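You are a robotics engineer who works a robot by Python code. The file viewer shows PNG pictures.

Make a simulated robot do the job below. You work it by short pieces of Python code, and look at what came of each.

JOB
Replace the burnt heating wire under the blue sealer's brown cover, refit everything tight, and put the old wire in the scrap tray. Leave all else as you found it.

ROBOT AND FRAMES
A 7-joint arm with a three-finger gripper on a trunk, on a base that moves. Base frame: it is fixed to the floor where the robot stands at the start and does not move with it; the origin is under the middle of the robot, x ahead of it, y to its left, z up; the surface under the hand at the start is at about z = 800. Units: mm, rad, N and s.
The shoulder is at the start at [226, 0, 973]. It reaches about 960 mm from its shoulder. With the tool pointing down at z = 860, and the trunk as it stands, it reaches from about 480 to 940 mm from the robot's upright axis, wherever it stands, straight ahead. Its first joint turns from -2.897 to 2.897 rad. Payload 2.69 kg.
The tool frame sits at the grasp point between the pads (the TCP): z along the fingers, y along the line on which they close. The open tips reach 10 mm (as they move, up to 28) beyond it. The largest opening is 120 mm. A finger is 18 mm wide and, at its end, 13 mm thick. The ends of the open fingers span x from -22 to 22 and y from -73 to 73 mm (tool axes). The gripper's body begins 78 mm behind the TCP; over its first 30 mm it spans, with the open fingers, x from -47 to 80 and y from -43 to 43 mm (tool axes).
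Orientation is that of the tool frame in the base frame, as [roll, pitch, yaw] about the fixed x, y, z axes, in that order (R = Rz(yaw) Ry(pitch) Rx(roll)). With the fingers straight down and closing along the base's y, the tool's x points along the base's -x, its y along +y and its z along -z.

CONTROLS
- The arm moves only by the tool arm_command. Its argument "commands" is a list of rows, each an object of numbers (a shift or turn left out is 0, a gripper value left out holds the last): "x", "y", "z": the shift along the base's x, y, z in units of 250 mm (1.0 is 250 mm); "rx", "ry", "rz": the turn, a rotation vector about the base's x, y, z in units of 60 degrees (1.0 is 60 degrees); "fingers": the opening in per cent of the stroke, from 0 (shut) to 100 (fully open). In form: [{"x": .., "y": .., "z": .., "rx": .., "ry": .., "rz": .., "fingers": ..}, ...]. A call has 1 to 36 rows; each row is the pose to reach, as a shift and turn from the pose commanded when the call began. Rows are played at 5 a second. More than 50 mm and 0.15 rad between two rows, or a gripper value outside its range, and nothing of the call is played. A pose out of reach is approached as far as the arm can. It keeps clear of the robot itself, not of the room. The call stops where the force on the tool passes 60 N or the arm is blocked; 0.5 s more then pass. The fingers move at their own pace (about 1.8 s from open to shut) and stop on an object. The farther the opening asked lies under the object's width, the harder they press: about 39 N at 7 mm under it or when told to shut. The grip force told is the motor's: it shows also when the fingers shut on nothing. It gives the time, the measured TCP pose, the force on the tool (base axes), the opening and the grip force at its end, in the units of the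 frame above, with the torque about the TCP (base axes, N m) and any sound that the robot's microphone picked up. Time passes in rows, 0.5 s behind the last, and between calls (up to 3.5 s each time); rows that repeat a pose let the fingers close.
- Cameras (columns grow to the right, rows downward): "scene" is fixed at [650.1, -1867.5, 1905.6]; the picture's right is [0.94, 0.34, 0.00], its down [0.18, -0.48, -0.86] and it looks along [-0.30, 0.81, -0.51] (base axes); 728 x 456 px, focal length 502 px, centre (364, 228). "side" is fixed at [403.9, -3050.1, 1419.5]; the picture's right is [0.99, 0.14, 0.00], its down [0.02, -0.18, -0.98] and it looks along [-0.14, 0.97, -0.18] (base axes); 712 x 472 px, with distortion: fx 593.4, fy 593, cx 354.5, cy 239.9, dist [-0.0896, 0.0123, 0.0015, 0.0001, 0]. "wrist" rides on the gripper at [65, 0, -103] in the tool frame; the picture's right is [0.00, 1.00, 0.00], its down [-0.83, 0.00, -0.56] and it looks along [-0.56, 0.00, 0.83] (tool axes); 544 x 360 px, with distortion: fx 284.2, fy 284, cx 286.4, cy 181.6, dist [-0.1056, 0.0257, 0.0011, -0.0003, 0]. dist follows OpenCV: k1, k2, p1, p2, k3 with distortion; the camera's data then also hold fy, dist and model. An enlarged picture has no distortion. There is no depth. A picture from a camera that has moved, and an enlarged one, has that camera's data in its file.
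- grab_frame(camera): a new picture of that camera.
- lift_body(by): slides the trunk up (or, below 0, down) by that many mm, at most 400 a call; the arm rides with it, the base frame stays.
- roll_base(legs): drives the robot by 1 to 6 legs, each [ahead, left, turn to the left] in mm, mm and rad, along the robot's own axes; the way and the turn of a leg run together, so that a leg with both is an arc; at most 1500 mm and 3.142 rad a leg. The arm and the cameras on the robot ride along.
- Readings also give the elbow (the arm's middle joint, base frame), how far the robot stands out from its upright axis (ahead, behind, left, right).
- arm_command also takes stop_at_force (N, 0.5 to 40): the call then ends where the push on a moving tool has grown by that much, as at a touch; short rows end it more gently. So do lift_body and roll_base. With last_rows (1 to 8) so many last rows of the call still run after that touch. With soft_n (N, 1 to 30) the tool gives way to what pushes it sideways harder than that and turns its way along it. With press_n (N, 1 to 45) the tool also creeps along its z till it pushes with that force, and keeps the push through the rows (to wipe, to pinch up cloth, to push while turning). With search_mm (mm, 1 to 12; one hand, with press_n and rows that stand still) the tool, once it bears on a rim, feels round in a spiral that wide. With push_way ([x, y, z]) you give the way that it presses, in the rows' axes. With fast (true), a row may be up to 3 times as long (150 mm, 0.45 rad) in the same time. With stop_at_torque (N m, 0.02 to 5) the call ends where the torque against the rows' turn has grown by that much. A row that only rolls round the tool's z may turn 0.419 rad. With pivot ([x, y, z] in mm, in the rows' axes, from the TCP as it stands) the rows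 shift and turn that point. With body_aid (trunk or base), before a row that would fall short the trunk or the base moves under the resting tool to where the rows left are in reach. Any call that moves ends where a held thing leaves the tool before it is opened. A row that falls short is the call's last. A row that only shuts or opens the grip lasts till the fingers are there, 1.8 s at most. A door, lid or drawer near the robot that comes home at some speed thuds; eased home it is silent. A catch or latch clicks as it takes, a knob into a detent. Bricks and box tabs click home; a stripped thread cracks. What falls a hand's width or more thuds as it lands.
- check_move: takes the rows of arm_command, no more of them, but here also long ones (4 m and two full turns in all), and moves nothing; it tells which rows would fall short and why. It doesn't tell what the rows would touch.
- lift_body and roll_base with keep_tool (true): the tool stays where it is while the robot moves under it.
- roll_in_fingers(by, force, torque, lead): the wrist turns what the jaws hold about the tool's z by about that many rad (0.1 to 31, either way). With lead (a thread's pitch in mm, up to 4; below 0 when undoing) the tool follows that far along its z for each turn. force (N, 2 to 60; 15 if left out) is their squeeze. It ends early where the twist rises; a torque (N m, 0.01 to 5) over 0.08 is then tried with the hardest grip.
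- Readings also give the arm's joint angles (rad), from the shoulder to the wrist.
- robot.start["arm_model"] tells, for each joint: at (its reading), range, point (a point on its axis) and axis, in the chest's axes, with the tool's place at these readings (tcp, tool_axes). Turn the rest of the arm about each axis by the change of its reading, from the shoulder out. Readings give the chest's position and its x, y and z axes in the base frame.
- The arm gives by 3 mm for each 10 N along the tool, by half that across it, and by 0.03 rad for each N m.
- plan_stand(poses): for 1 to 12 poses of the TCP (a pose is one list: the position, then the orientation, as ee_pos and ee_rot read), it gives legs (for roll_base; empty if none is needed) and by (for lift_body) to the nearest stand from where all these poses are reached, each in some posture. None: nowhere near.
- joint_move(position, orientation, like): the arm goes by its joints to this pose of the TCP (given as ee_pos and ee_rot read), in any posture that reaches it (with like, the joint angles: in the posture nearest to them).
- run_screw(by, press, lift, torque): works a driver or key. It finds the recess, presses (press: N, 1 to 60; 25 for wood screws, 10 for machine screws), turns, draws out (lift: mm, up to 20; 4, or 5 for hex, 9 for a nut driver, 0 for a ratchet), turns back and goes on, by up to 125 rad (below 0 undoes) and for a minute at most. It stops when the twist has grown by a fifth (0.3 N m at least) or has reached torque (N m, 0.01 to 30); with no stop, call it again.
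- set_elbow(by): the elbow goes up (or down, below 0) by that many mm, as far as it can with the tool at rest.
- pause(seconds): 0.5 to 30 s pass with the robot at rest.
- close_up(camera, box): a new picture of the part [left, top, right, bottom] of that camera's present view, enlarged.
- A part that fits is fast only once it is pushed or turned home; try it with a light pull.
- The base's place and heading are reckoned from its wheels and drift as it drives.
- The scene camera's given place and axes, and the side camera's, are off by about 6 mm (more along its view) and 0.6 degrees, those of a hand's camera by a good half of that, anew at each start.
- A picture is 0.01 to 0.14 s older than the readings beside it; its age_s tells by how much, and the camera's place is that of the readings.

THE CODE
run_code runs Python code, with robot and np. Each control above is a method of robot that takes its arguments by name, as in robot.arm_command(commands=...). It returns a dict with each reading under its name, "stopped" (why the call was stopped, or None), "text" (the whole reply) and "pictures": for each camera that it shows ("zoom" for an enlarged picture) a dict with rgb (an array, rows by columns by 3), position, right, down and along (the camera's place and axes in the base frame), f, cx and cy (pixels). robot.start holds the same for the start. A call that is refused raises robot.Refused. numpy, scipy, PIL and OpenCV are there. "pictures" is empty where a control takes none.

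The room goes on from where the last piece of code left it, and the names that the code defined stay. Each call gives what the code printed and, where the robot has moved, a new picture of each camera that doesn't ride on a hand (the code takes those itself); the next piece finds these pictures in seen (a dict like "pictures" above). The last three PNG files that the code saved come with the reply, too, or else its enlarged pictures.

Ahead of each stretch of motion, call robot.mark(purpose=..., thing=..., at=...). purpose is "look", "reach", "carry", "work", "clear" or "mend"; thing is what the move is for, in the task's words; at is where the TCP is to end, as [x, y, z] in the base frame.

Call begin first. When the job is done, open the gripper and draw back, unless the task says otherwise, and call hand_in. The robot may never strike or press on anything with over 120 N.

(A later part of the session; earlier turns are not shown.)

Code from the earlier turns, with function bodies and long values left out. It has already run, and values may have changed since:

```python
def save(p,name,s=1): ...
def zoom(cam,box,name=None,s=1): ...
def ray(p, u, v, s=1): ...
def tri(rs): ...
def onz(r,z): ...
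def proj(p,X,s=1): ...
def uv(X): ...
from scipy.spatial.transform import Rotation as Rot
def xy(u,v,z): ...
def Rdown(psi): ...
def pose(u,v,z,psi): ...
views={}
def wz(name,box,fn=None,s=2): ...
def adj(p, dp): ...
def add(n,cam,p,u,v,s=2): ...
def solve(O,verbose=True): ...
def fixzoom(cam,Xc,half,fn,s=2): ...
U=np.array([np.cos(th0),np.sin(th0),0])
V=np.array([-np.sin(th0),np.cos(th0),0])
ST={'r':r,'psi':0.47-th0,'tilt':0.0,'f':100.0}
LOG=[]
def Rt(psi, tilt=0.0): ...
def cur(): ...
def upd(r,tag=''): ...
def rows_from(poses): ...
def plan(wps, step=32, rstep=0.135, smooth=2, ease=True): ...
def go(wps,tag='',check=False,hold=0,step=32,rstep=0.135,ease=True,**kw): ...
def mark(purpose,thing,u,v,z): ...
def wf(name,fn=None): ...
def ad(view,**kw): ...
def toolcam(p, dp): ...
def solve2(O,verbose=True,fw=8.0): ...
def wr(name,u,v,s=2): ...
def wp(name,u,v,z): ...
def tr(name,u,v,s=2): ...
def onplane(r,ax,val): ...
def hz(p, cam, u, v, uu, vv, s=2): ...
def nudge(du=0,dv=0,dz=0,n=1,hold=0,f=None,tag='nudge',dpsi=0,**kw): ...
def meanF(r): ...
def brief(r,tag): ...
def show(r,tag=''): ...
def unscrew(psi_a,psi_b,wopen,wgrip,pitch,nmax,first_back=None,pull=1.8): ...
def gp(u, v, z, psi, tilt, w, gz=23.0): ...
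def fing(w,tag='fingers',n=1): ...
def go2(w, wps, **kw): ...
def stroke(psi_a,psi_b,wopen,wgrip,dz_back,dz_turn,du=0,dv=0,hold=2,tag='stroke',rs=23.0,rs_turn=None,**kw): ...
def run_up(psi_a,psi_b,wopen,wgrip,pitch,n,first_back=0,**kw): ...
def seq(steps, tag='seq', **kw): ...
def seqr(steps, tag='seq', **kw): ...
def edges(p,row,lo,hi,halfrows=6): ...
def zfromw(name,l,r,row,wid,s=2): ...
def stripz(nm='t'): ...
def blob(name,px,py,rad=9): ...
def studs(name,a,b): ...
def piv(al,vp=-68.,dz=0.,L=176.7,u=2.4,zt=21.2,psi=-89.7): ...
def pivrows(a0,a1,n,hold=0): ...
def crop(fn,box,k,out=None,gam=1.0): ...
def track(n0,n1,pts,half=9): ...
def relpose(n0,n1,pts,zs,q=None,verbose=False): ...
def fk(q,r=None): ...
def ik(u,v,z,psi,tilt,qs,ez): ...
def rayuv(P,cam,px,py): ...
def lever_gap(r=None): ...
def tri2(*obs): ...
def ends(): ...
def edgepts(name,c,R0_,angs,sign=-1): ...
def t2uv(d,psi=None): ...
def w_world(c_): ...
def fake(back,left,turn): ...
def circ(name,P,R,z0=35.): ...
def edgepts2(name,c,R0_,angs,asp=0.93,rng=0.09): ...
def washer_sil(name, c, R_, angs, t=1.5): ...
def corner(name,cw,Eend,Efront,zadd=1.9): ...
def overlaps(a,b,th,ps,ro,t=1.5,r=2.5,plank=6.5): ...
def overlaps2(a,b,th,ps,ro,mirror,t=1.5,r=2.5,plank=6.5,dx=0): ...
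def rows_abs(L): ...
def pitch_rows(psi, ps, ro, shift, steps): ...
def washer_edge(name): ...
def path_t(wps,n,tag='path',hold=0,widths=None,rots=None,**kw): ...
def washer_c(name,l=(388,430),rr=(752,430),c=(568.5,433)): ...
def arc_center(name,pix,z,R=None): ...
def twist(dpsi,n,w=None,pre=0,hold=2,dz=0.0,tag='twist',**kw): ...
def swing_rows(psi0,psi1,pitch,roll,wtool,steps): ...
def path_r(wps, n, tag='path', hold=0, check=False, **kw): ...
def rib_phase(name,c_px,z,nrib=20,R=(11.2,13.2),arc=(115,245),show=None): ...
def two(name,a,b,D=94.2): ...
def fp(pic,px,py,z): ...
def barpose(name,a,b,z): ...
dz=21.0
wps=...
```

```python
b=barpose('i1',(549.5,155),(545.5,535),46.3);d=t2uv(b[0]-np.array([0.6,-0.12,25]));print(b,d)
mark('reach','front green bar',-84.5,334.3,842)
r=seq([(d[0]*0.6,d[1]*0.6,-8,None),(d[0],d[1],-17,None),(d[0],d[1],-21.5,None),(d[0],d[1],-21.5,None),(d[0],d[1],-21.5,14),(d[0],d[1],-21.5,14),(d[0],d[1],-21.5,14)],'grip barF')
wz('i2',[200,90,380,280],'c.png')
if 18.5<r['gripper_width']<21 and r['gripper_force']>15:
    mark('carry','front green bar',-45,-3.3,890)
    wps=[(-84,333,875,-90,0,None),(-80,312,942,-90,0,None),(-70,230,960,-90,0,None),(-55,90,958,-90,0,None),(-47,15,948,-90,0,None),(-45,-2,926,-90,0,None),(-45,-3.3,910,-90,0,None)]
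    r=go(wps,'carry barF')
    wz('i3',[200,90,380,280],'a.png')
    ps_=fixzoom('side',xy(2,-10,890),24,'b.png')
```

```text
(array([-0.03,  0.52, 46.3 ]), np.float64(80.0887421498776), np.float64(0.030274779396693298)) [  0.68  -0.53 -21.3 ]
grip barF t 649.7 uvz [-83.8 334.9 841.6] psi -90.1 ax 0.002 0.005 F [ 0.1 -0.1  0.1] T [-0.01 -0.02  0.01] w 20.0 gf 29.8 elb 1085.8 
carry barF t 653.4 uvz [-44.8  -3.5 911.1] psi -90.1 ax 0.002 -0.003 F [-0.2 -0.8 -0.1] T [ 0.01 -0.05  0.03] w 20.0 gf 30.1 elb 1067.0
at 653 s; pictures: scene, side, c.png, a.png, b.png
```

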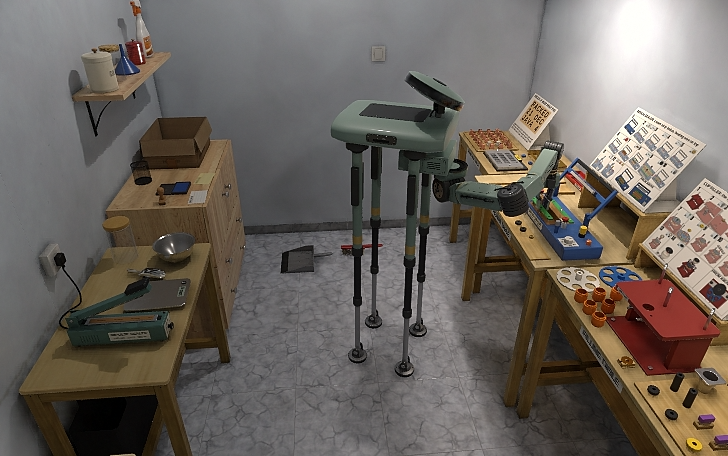

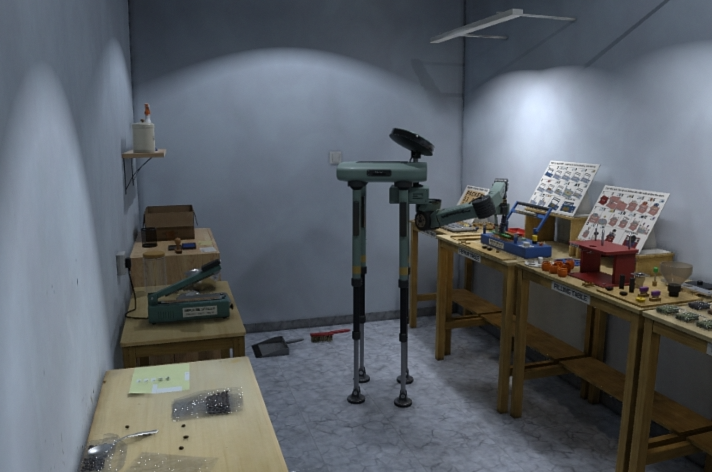

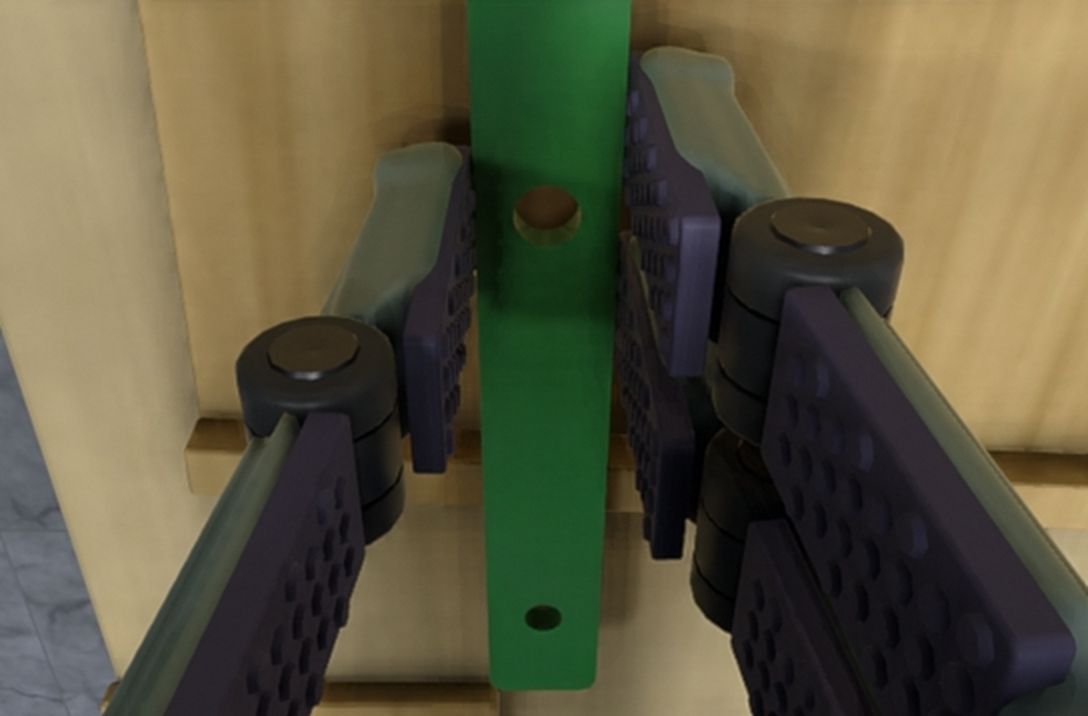

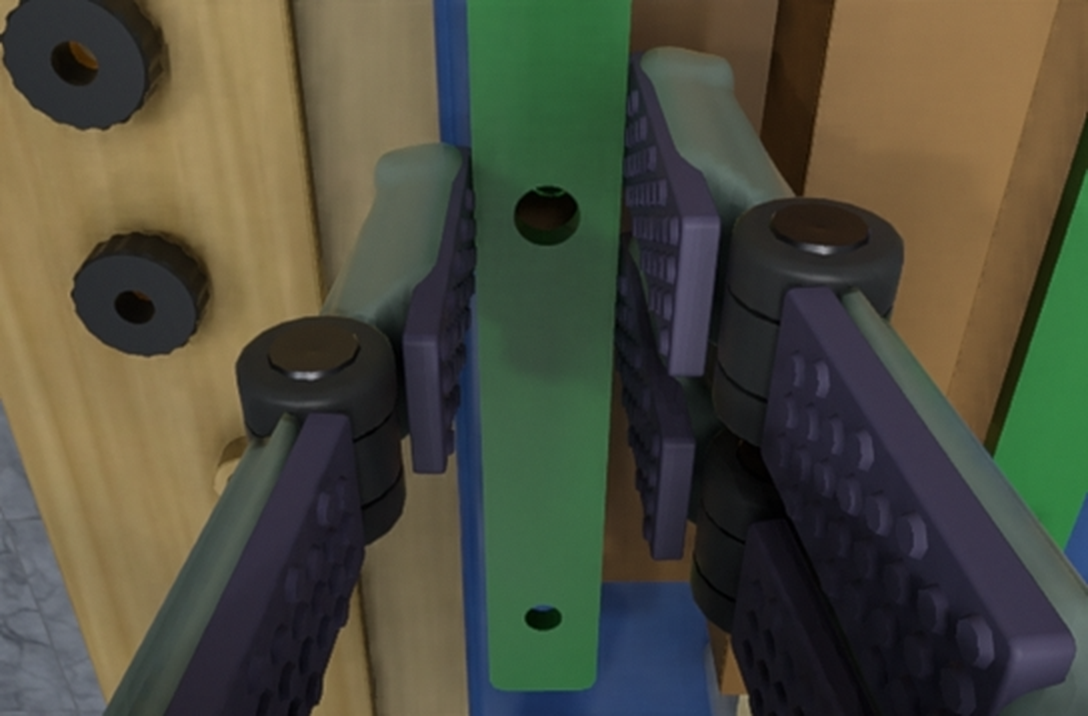

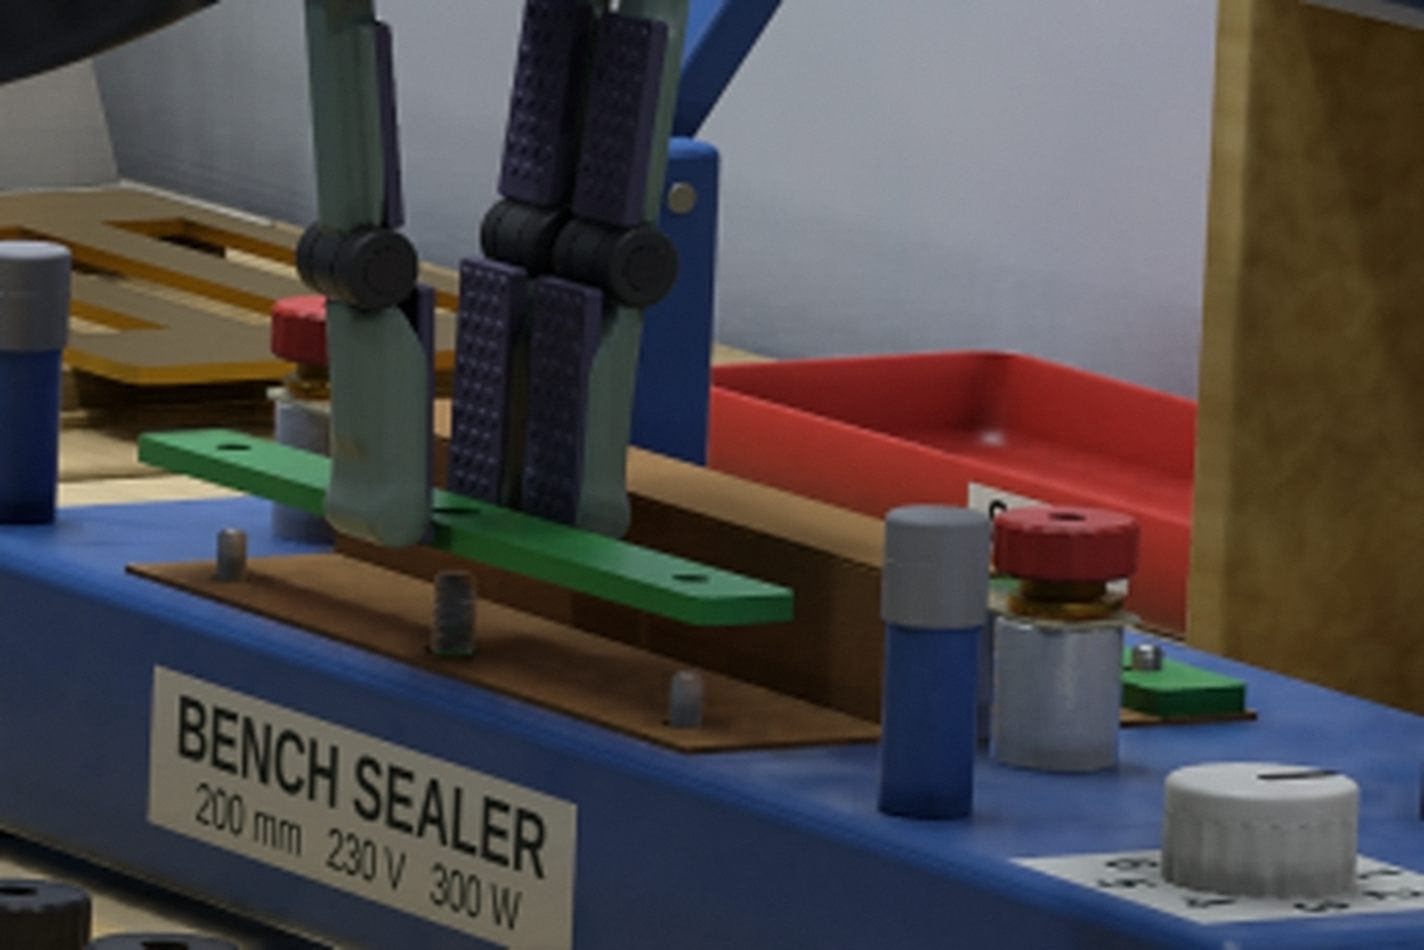

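```python
r=seq([(0.4,0.7,-k,None) for k in (2,4.5,7,9.5,12,14.5,17,19.5,21.5,23.5)],'barF seat',stop_at_force=4)
wz('i4',[200,90,380,280],'a.png')
ps_=fixzoom('side',xy(2,-10,890),24,'b.png')
```

```text
barF seat t 656.2 uvz [-45.1  -3.5 891. ] psi -90.1 ax 0.002 0.001 F [-0.1 -0.3  0.5] T [ 0.1  -0.02  0.  ] w 20.0 gf 30.0 elb 1058.5 STOP stopped in row 10: the force on the tool changed by as much as was asked; the commanded pose now lies on the row's line, as far along as the tool got
    stopped in row 10: the force on the tool changed by as much as was asked; the commanded pose now lies on the row's line, as far along as the tool got
at 656 s; pictures: scene, side, a.png, b.png
```

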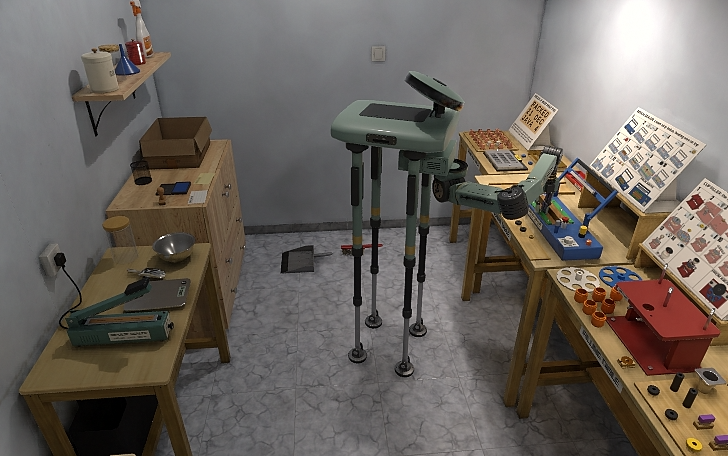

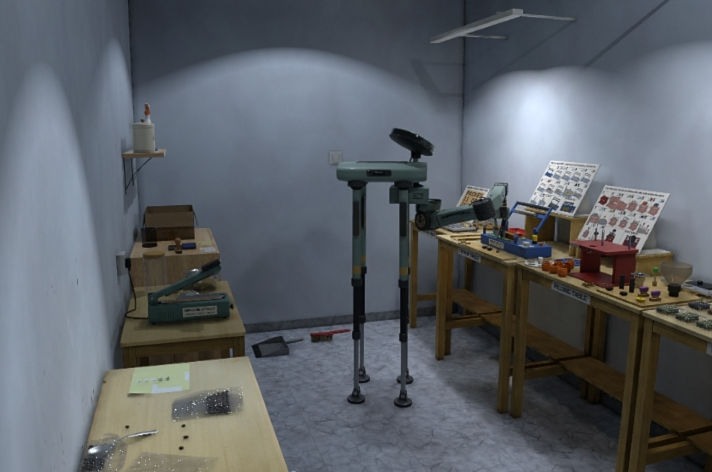

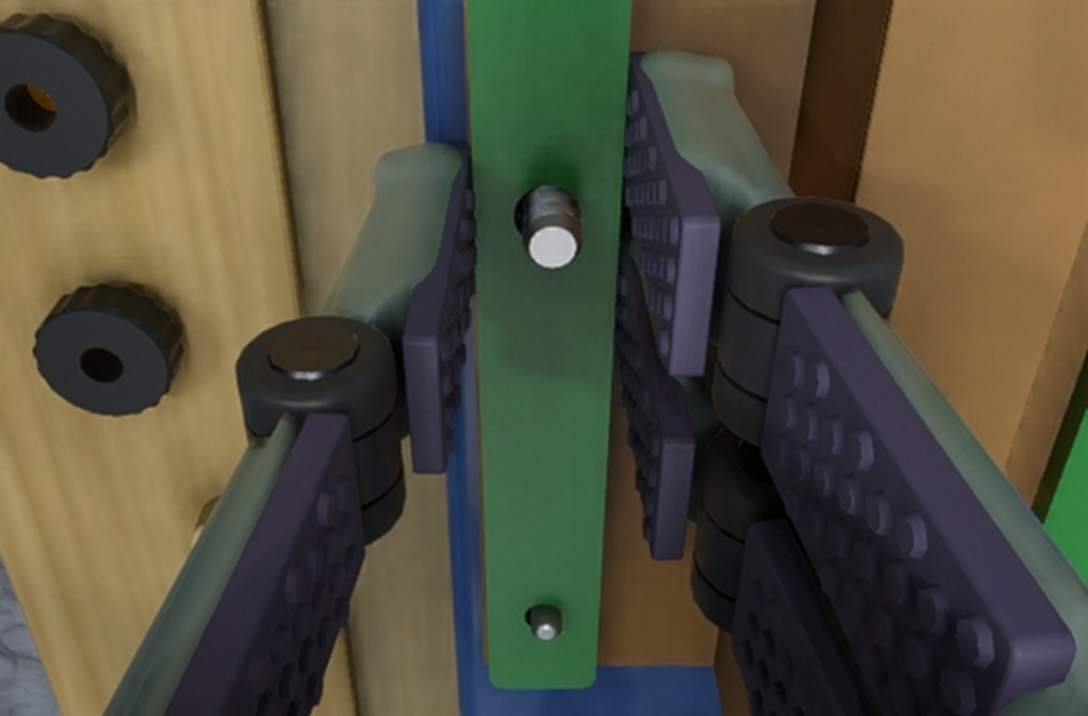

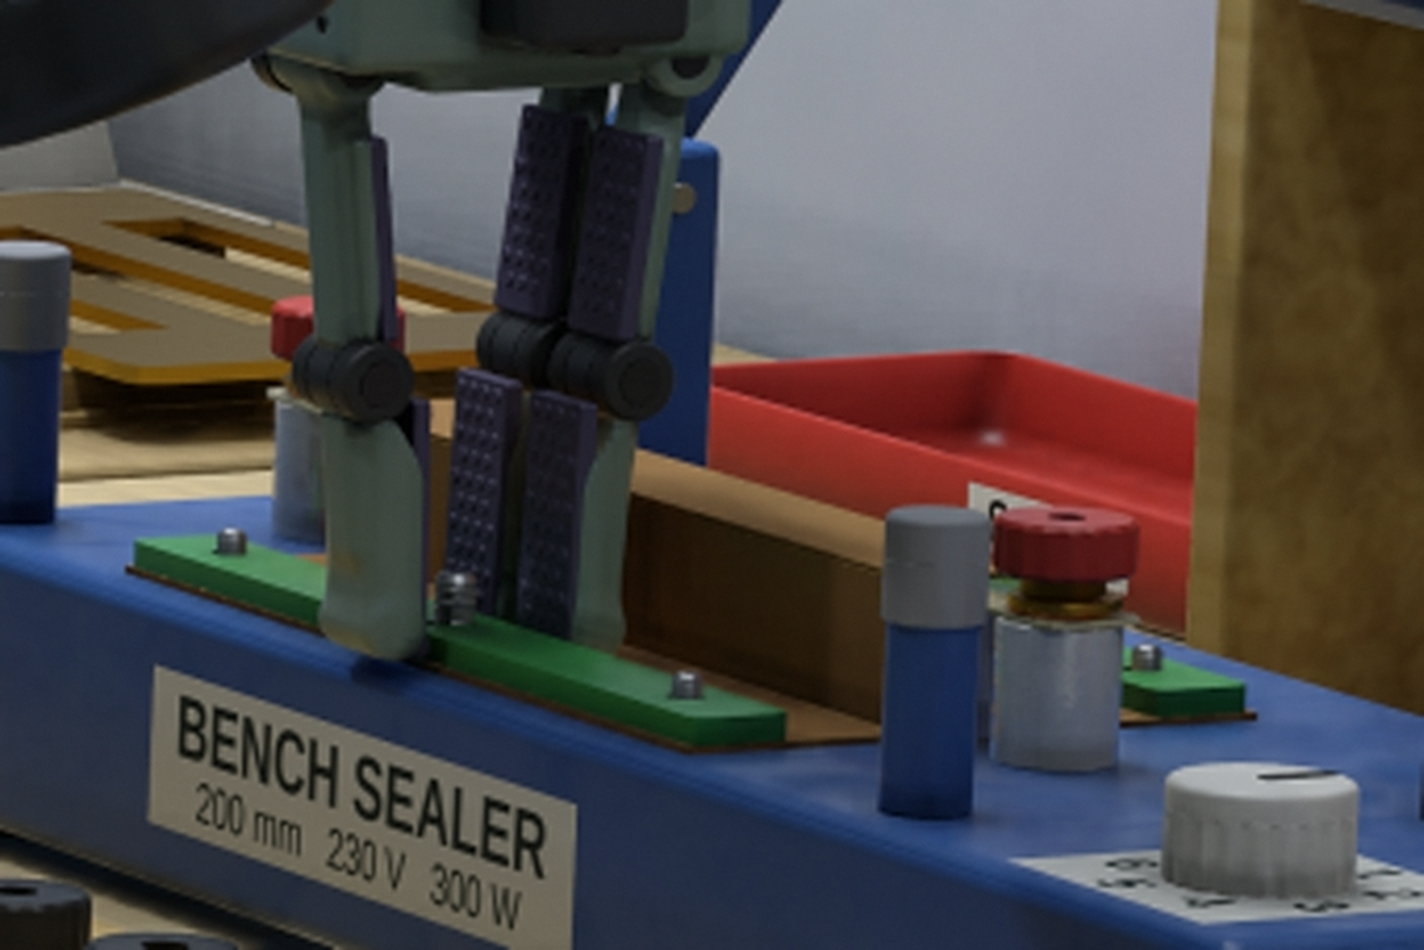

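```python
i3=[i for i,(t,l) in enumerate(LOG) if t=='toBar'][0]
for t,l in LOG[:i3]:
    R=Rot.from_euler('xyz',l['ee_rot']);x=R.apply([1,0,0]);ps=-90-np.degrees(np.arctan2(x@U,x@V));z=R.apply([0,0,1])
    print(t,l['clock'],np.round(uv(np.array(l['ee_pos'])),1),round(ps,1),round(np.degrees(np.arccos(-z[2])),1),l['gripper_width'],l['gripper_force'],l.get('mean force',l['contact_force']),l['ft_torque'][2],l['joint angles'][6],(l['stopped'] or '')[:30])
print('nuts',wp('i4',101,364,822.8),wp('i4',30,105,822.8))
```

```text
S1 5.7 [-42.1 159.3 992.1] -105.1 0.2 120.0 0.1 [0.0, 0.4, 0.0] -0.03 -0.227 
S2 8.5 [-44.9  60.  964.4] -190.0 0.3 80.9 0.2 [-0.4, 0.7, -0.3] -0.01 0.942 
S3 11.8 [-44.8  -1.3 916.4] 74.8 0.1 42.5 0.1 [0.2, -0.9, 1.4] -0.03 2.396 
down 13.2 [-44.9  -0.4 896.2] 75.3 0.1 33.8 0.0 [0.1, -0.1, 0.0] 0.01 2.4 
grip 14.5 [-44.4  -1.4 895.6] 75.2 0.1 26.6 30.0 [4.7, 0.49, -0.36] -0.02 2.403 
nudge 14.8 [-44.4  -1.4 895.6] 75.3 0.3 26.6 29.9 [2.0, 1.2, 0.4] -0.08 2.402 
roll 26.9 [-44.5  -1.2 896.1] -199.7 0.2 40.8 0.0 [-0.22, 0.14, 0.09] -0.01 1.089 
stroke 31.1 [-45.1  -0.9 897.2] -167.9 0.3 26.8 14.7 [-3.18, -1.14, -6.11] -0.01 0.426 
u0 36.0 [-45.1  -0.6 898.4] -168.1 0.6 26.8 18.0 [-3.35, -2.27, -4.19] -0.04 0.428 
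u1 40.9 [-45.1  -0.1 898.7] -167.9 0.7 26.8 17.8 [-2.73, -1.94, -5.8] -0.01 0.429 
u2 45.8 [-43.9  -0.7 898.9] -167.9 0.2 26.8 14.5 [-0.36, 3.06, -2.26] -0.02 0.422 
u3 50.4 [-44.1  -1.  898.9] -168.3 0.6 26.8 18.8 [-1.14, -2.79, -4.2] 0.01 0.436 
u4 55.1 [-44.8  -0.4 900.8] -168.1 0.5 26.8 18.4 [-0.28, -0.49, -3.27] -0.01 0.429 
u0 60.0 [-44.7   0.2 902. ] -167.8 0.2 26.8 14.7 [-1.12, -0.56, -7.03] -0.02 0.422 
u1 64.9 [-44.5  -0.2 902.5] -167.9 0.3 26.8 18.8 [-0.81, -0.12, -6.38] 0.01 0.414 
u2 69.6 [-45.2  -1.  901.7] -168.1 0.2 26.8 14.3 [-0.88, 0.63, -8.0] -0.03 0.426 
u3 74.3 [-44.8  -0.  904.5] -167.9 0.2 26.8 15.0 [-0.5, -0.48, -5.73] 0.01 0.415 
u4 79.2 [-43.8  -0.1 906. ] -168.1 0.4 26.8 14.9 [0.08, 0.0, 0.19] 0.0 0.426 
carry 81.2 [-130.   -49.7  852. ] -130.0 0.1 26.8 14.7 [-0.2, 1.2, 0.2] 0.01 -0.438 
set 83.1 [-132.1  -49.8  839.1] -130.1 0.1 26.8 14.9 [-0.3, -0.1, 1.0] -0.02 -0.436 stopped in row 7: the force on
toB 86.4 [ 50.6  -0.2 920.6] -96.0 4.5 35.5 0.0 [0.0, 0.3, 0.6] 0.0 -0.853 
down 87.9 [ 51.9   0.8 898. ] -96.0 4.6 35.5 0.0 [0.3, -0.7, 0.7] -0.02 -0.841 
break 91.9 [ 48.6  -2.3 898.6] 6.1 4.7 26.9 39.0 [3.26, 1.1, 0.24] -0.02 -2.611 
r0 95.7 [ 48.2  -1.6 897.5] 12.1 4.7 26.9 14.9 [-1.3, 2.6, -2.0] -0.04 -2.721 
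r1 99.4 [ 48.9  -1.6 899.2] 11.7 4.4 26.9 15.3 [-2.8, -1.1, -0.7] -0.02 -2.716 
r2 103.6 [ 49.   -1.6 899.4] 11.9 4.6 26.9 15.2 [0.6, -0.5, 0.2] -0.02 -2.723 
r3 107.7 [ 49.3  -1.7 900.1] 12.4 5.2 26.9 15.3 [4.0, 0.1, 0.7] 0.01 -2.731 
r4 111.6 [ 48.8  -1.5 900.6] 11.9 4.7 26.9 15.3 [0.5, -0.4, 0.2] 0.02 -2.724 
r5 116.1 [ 48.3  -1.6 900.5] 11.7 4.5 26.9 14.7 [0.1, -1.0, 0.2] -0.01 -2.724 
r6 119.9 [ 48.5  -2.  903.2] 12.0 4.6 26.9 15.2 [0.2, 0.2, 2.2] -0.05 -2.726 
r7 124.2 [ 48.   -2.  903.4] 12.1 4.6 26.9 15.2 [1.7, -2.7, 2.4] 0.01 -2.73 
r8 128.4 [ 48.2  -2.1 902.7] 12.0 4.2 26.9 14.6 [-2.7, -1.0, 0.1] -0.02 -2.733 
r9 133.0 [ 48.8  -1.9 903. ] 11.9 4.5 27.1 18.0 [-1.4, 0.2, -3.3] 0.01 -2.728 
r10 137.3 [ 49.2  -2.3 905.1] 11.9 4.8 26.8 18.2 [0.5, -0.7, 2.4] 0.07 -2.723 
u0 141.5 [ 48.2  -1.8 903.8] 12.0 4.6 27.2 18.3 [0.92, 1.0, -6.31] -0.02 -2.726 
u1 146.0 [ 48.9  -1.1 908. ] 12.0 4.6 27.2 18.7 [0.47, -0.65, 0.42] -0.02 -2.726 
carry 149.8 [-132.5    5.6  846.3] -90.0 4.6 27.2 17.6 [0.1, 0.6, -0.6] -0.03 -0.953 
set 151.5 [-131.     5.7  841.4] -89.8 4.6 27.2 18.1 [0.2, 0.1, -0.1] 0.01 -0.946 stopped in row 6: the force on
nuts [-132.9   -56.93  822.8 ] [-132.83   -3.64  822.8 ]
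at 656 s; pictures: none, as the robot has not moved
```

```python
mark('clear','front green bar',-45,-3.5,915)
r=seq([(0,0,0,28),(0,0,0,28),(0,0,10,28),(-2,0,24,29)],'rel')
mark('reach','rear black nut',-133,-4,866)
wps=[gp(-75,-4,922,-76,1.5,33),gp(-118,-4,902,-54,4,36),gp(-133,-4,880,-46,4.6,36),gp(-133,-4,866,-45,4.6,36)]
r=go(wps,'to blkB')
wz('j1',[200,75,380,195],'a.png')
ps_=fixzoom('scene',xy(2,-10,890),32,'b.png')
```

```text
rel t 657.7 uvz [-47.2  -5.3 913.8] psi -90.1 ax 0.002 0.003 F [-0.9 -0.3 -0.7] T [ 0.04 -0.01 -0.02] w 28.6 gf 0.1 elb 1067.1 
to blkB t 659.8 uvz [-132.3   -0.9  865.9] psi -44.9 ax 0.060 -0.062 F [ 1.  -0.6  0.1] T [0.   0.   0.01] w 35.2 gf 0.1 elb 1049.4
at 660 s; pictures: scene, side, a.png, b.png
```

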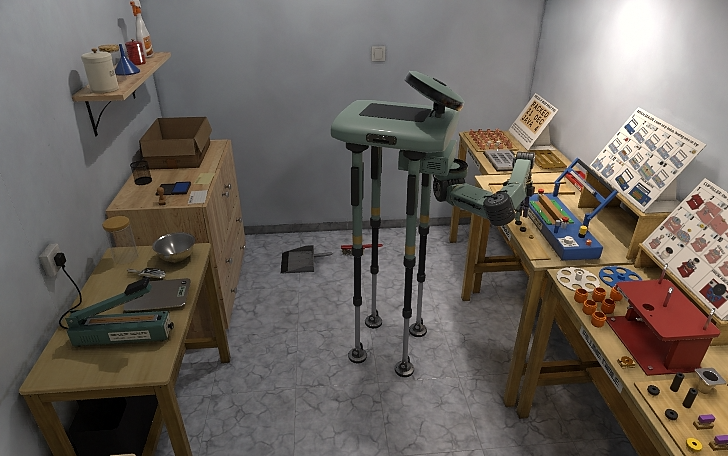

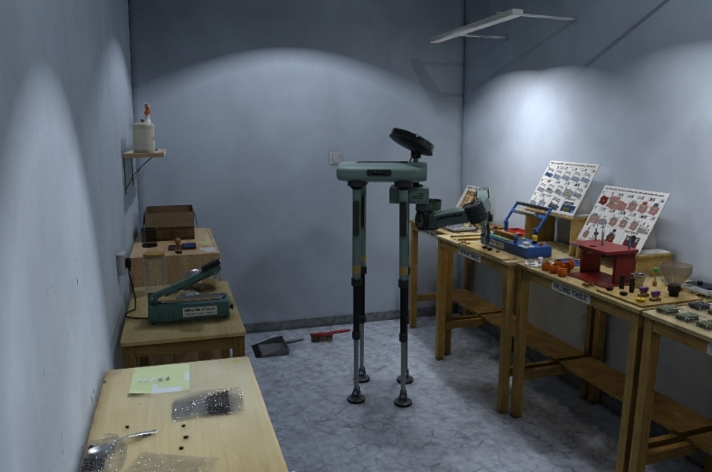

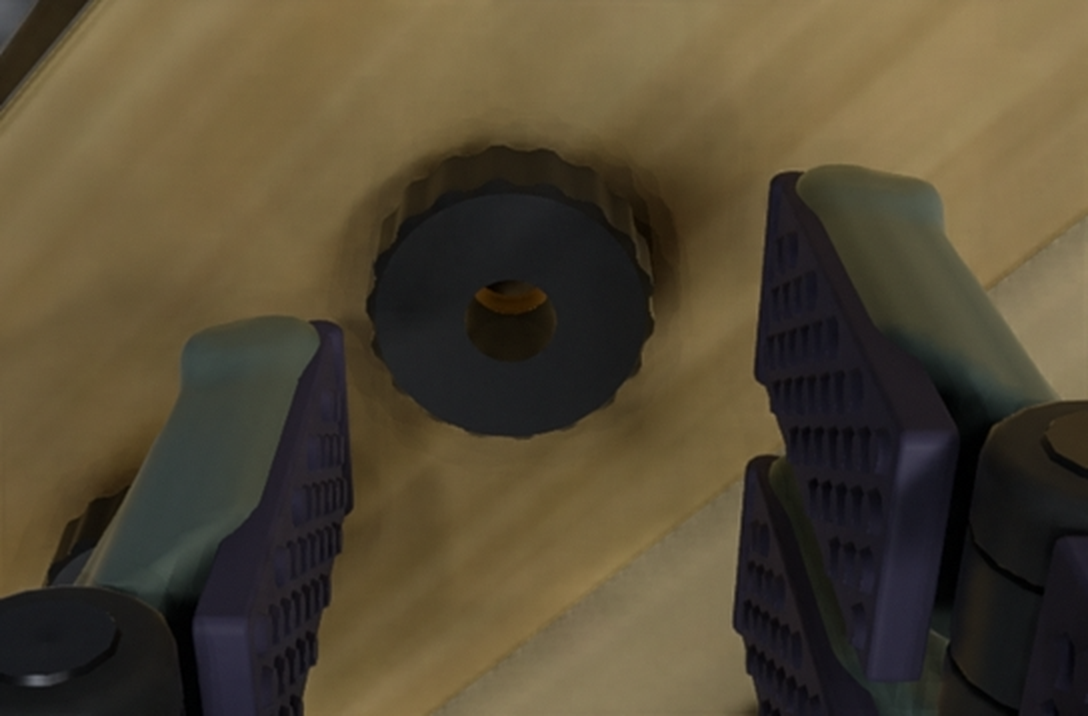

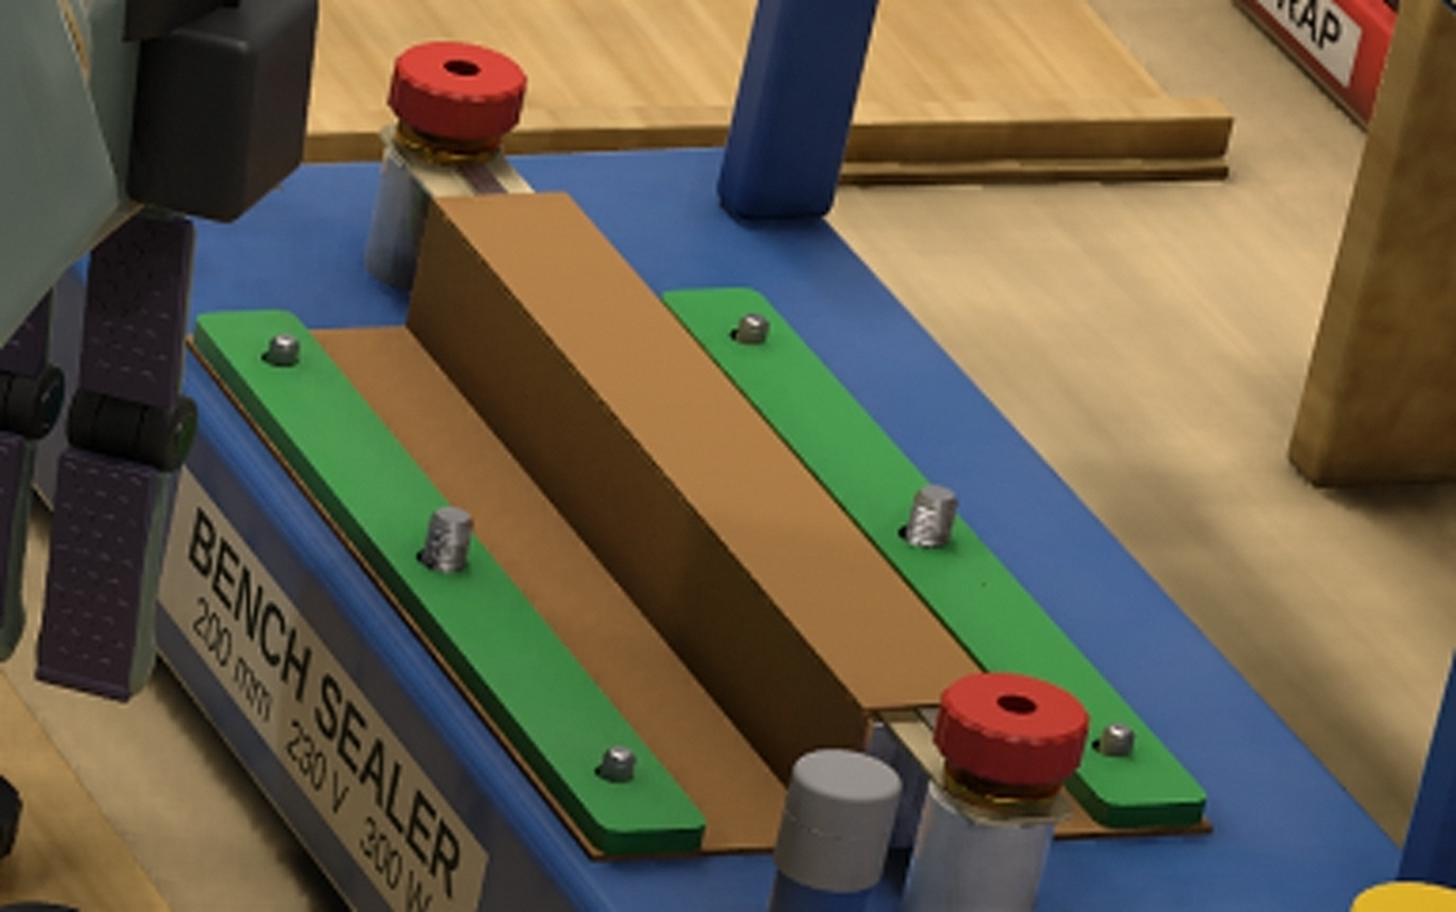

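```python
N=np.array(wp('j1',511,321,822.8));G=np.array(uv(cur()[0]+cur()[1].apply([-0.3,0.2,20.5])));d=N-G;print(N,G,d)
mark('reach','rear black nut',N[0]-1.3,N[1]+1.3,841.2)
r=seq([(d[0]*0.6,d[1]*0.6,-9,None),(d[0],d[1],-19,None),(d[0],d[1],-24.7,None),(d[0],d[1],-24.7,None),(d[0],d[1],-24.7,23),(d[0],d[1],-24.7,23),(d[0],d[1],-24.7,23)],'grip blkB')
wz('j2',[200,75,380,195],'c.png')
wps=[gp(-130,-4,885,-38,4.6,None),gp(-90,-4,938,-22,4.6,None),gp(-20,-3,952,-3,4.6,None),gp(35,-2.5,950,9,4.6,None),gp(49,-2.5,945,11,4.6,None)]
go(wps,check=True)
print(ik(*gp(49,-2.5,900,11,4.6,None)[:5],ST['r']['joint angles'],1070))
```

```text
[-134.37   -3.71  822.8 ] [-130.68   -2.28  845.5 ] [ -3.68  -1.42 -22.7 ]
grip blkB t 661.9 uvz [-137.2   -1.3  840.5] psi -44.8 ax 0.058 -0.061 F [-0.  -0.2  0. ] T [-0.05 -0.03  0.  ] w 27.4 gf 18.7 elb 1037.7 
10 every row is in reach
(array([ 0.67,  1.83, -1.34,  1.82, -1.3 ,  1.65, -2.55]), array([[-435.67,   55.71, 1068.4 ],
       [-435.67,   55.71,  968.4 ],
       [-387.21,  -36.6 ,  996.55],
       [-244.83, -234.29, 1070.  ],
       [-141.87, -178.27, 1098.05],
       [  28.66,   -6.5 , 1134.64],
       [  34.2 ,   -5.38, 1064.87]]), np.float64(3.798105355148682e-13))
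at 662 s; pictures: scene, side, c.png
```

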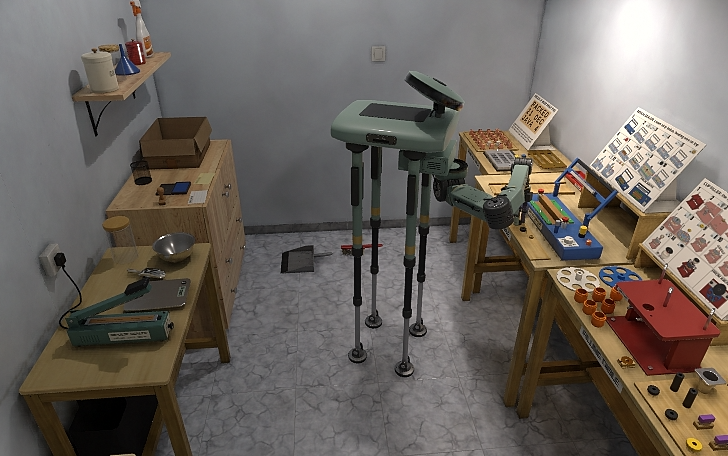

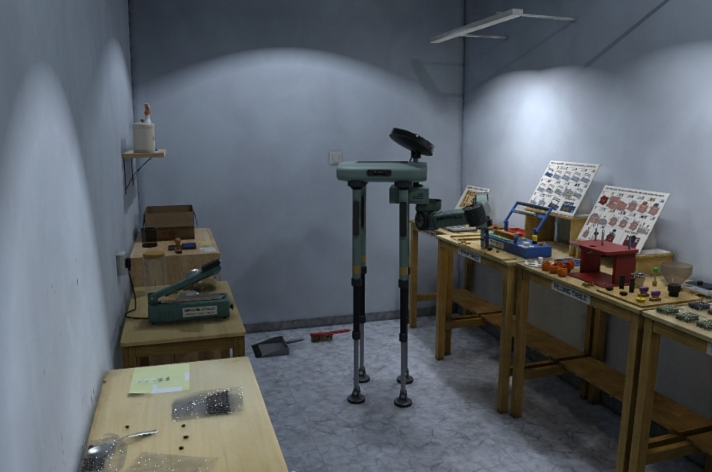

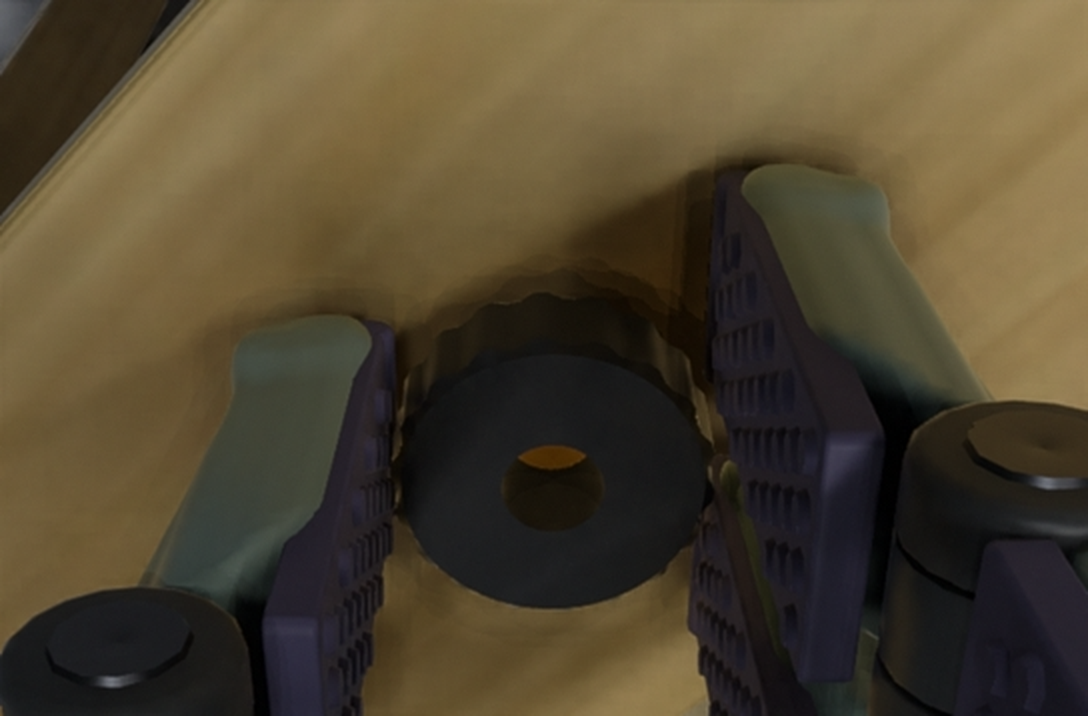

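```python
print(onplane(tr('j2',553,488),2,18.0))
mark('carry','rear black nut',47.3,-2.8,905)
wps=[gp(-131,-4,885,-38,4.6,None),gp(-90,-4,936,-22,4.6,None),gp(-20,-3,946,-3,4.6,None),gp(35,-2.5,944,9,4.6,None),gp(49,-2.5,940,11,4.6,None)]
r=go(wps,'carry blkB')
wz('j3',[200,45,380,165],'a.png')
pc=fixzoom('scene',xy(49,-2,890),18,'b.png')
ps_=fixzoom('side',xy(49,-2,910),16,'c.png')
```

```text
[-1.29  0.18 18.  ]
carry blkB t 664.3 uvz [ 46.3  -4.  941.2] psi 10.8 ax 0.081 0.015 F [ 0.7  0.  -0.1] T [ 0.03  0.02 -0.04] w 27.4 gf 18.4 elb 1066.1
at 664 s; pictures: scene, side, a.png, b.png, c.png
```

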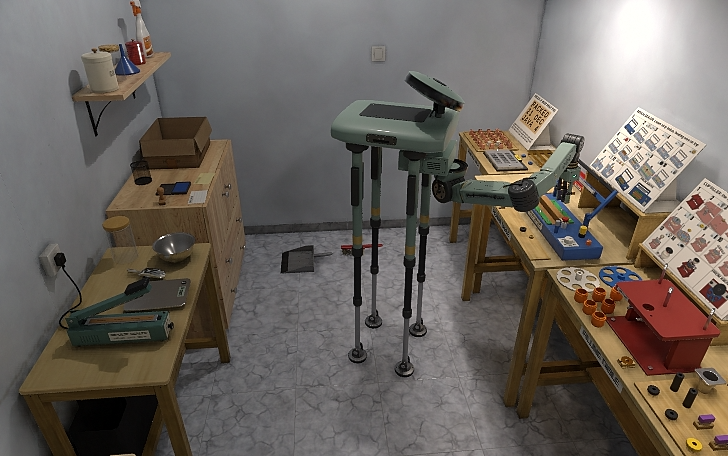

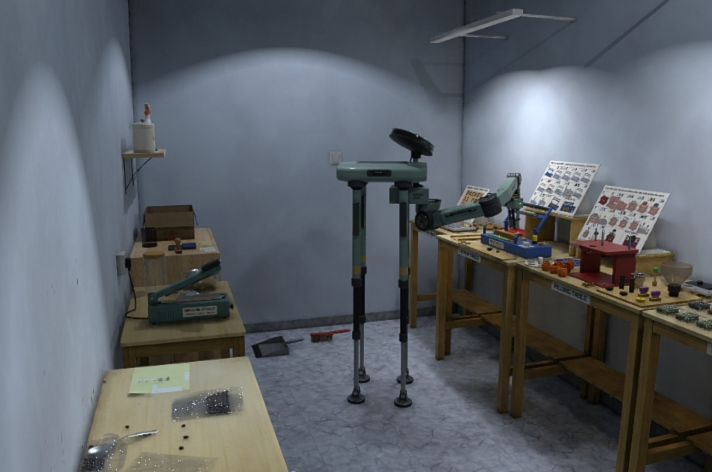

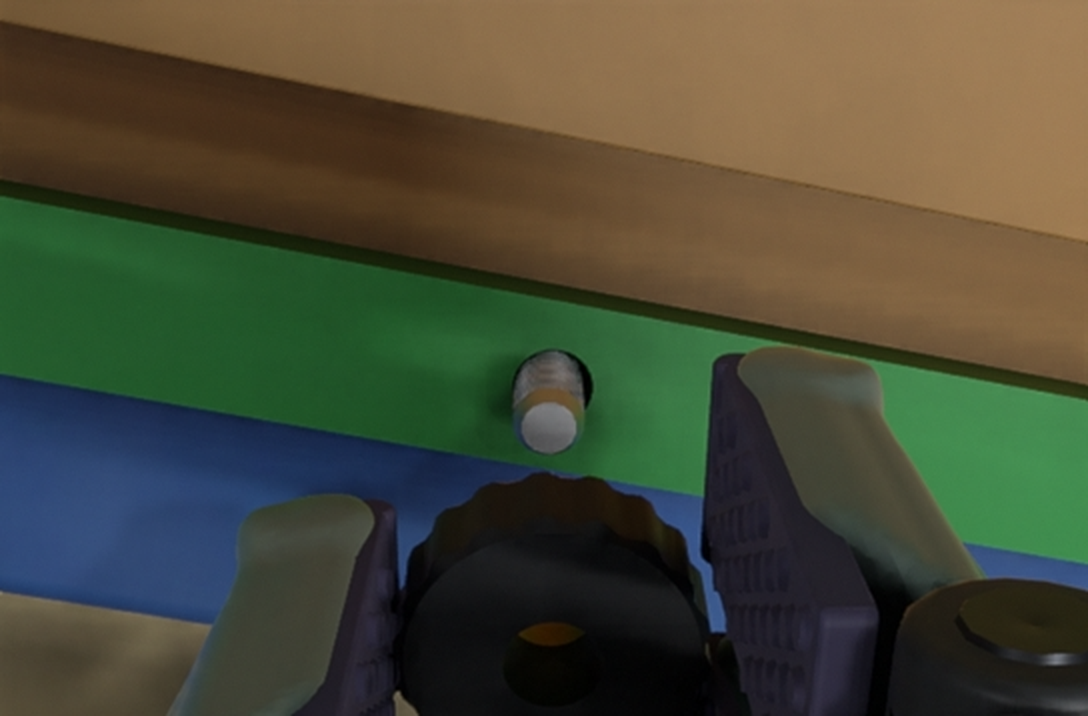

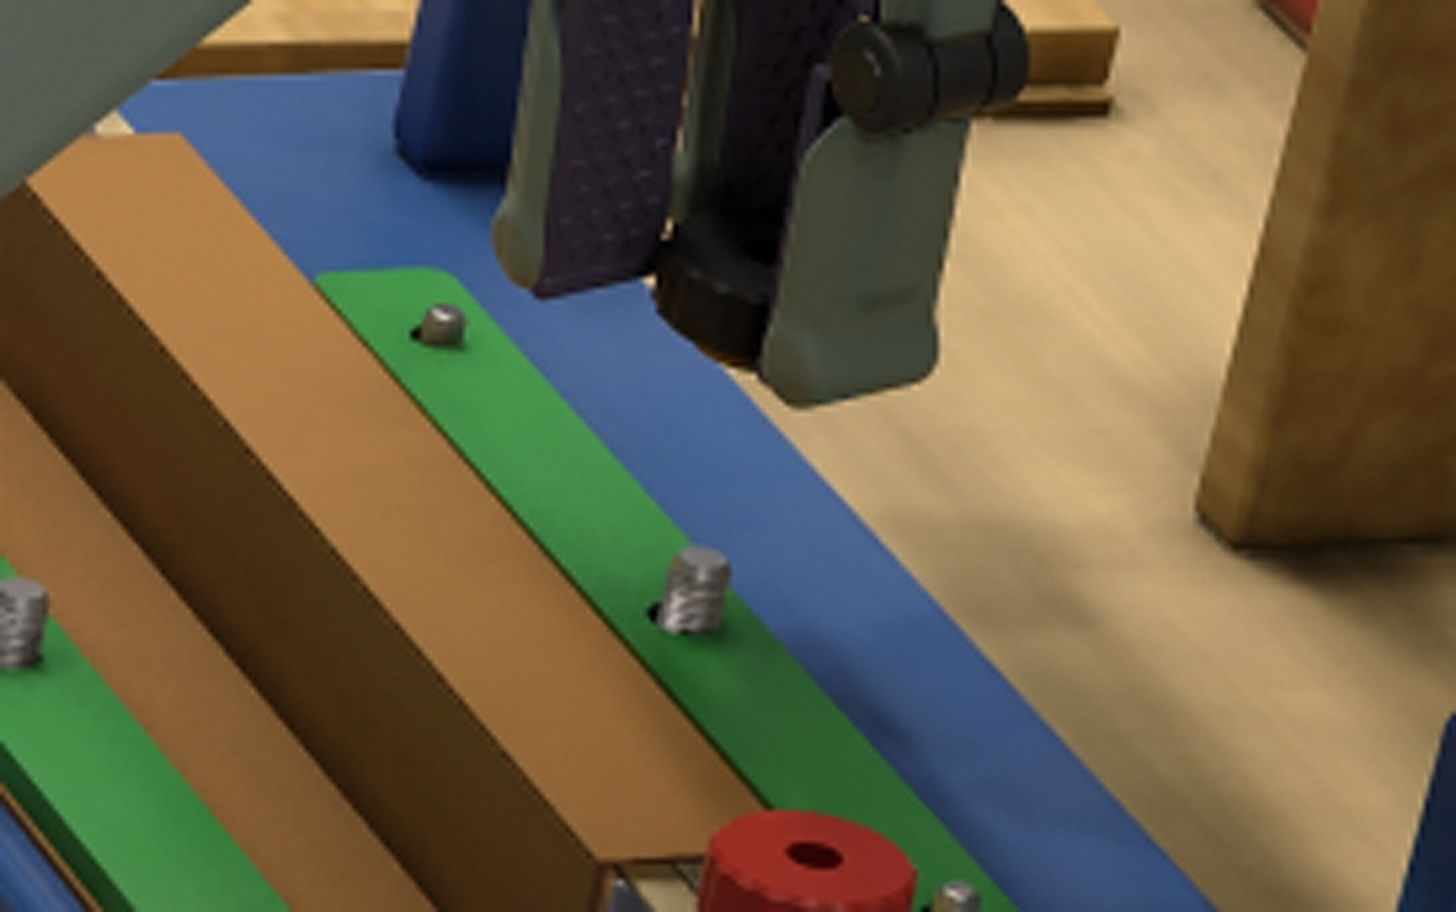

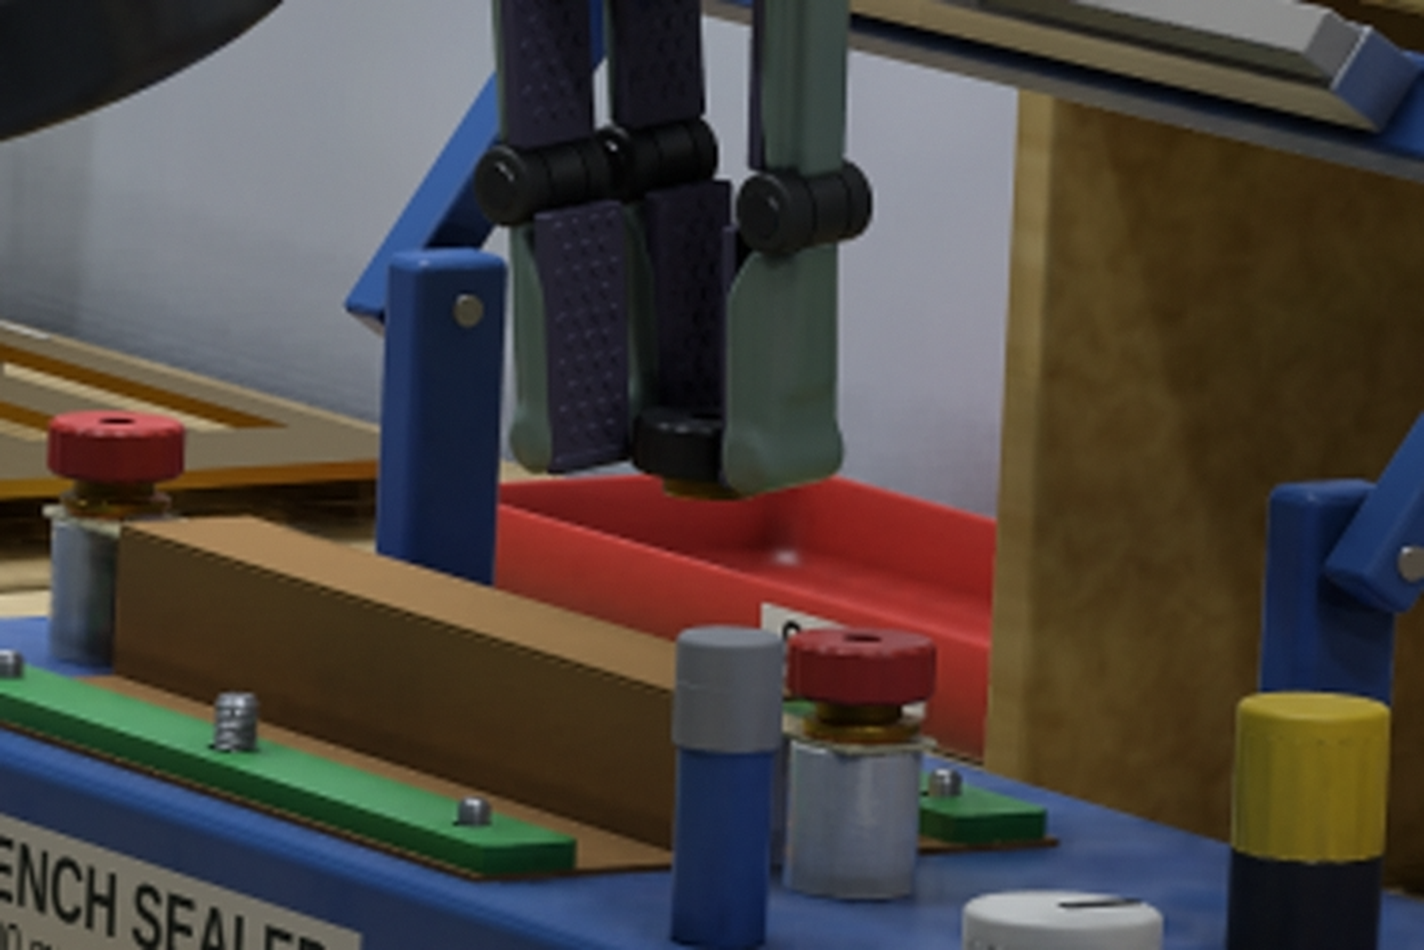

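```python
def pj(pic,X):
    d=np.array(X)-np.array(pic['position']);z=d@np.array(pic['along'])
    return np.array([(pic['cx']+pic['f']*(d@np.array(pic['right']))/z+0.5)*2-0.5,(pic['cy']+pic['f']*(d@np.array(pic['down']))/z+0.5)*2-0.5])
N=np.array(wp('j3',552,664,941-18));S=np.array(wp('j3',548,427,876.3));print(N,S,S-N)
for nm,X,o in (('F',(-44.5,-1,876.3),(237,696)),('pinFR',(-44.7,-80.7,869),(474,801)),('pinBR',(49.3,-80.7,869),(945,773)),('redR',(2.8,-126.3,903),(862,638)),('redL',(2.7,123.6,903),(117,420))):
    print(nm,pj(ps_,xy(*X)),np.array(o)-pj(ps_,xy(*X)))
print('B at 908',pj(ps_,xy(49.7,-0.8,910)))
print('scene stud',pj(pc,xy(49.7,-0.8,876.3)),'nut side',pj(pc,xy(49.7,-0.8,917)))
```

```text
[ 49.17  -4.04 923.  ] [ 49.54  -3.76 876.3 ] [  0.36   0.28 -46.7 ]
F [172.29 741.81] [ 64.71 -45.81]
pinFR [407.59 857.94] [ 66.41 -56.94]
pinBR [877.96 829.97] [ 67.04 -56.97]
redR [800.12 694.77] [ 61.88 -56.77]
redL [ 53.58 477.57] [ 63.42 -57.57]
B at 908 [643.03 530.82]
scene stud [843.94 659.52] nut side [907.83 388.24]
at 664 s; pictures: none, as the robot has not moved
```

```python
r=seq([(-0.7,0.05,-8,None),(-1.1,0.1,-18,None),(-1.1,0.1,-25.5,None),(-1.1,0.1,-28.5,None)],'lower')
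wz('j4',[200,45,380,165],'a.png')
pc=fixzoom('scene',xy(49,-2,890),18,'b.png')
ps_=fixzoom('side',xy(49,-2,910),16,'c.png')
```

```text
lower t 665.5 uvz [ 44.6  -4.4 912.6] psi 11.2 ax 0.080 0.018 F [ 0.  -0.1  0.5] T [-0.03 -0.01 -0.01] w 27.4 gf 19.0 elb 1054.4
at 666 s; pictures: scene, side, a.png, b.png, c.png
```

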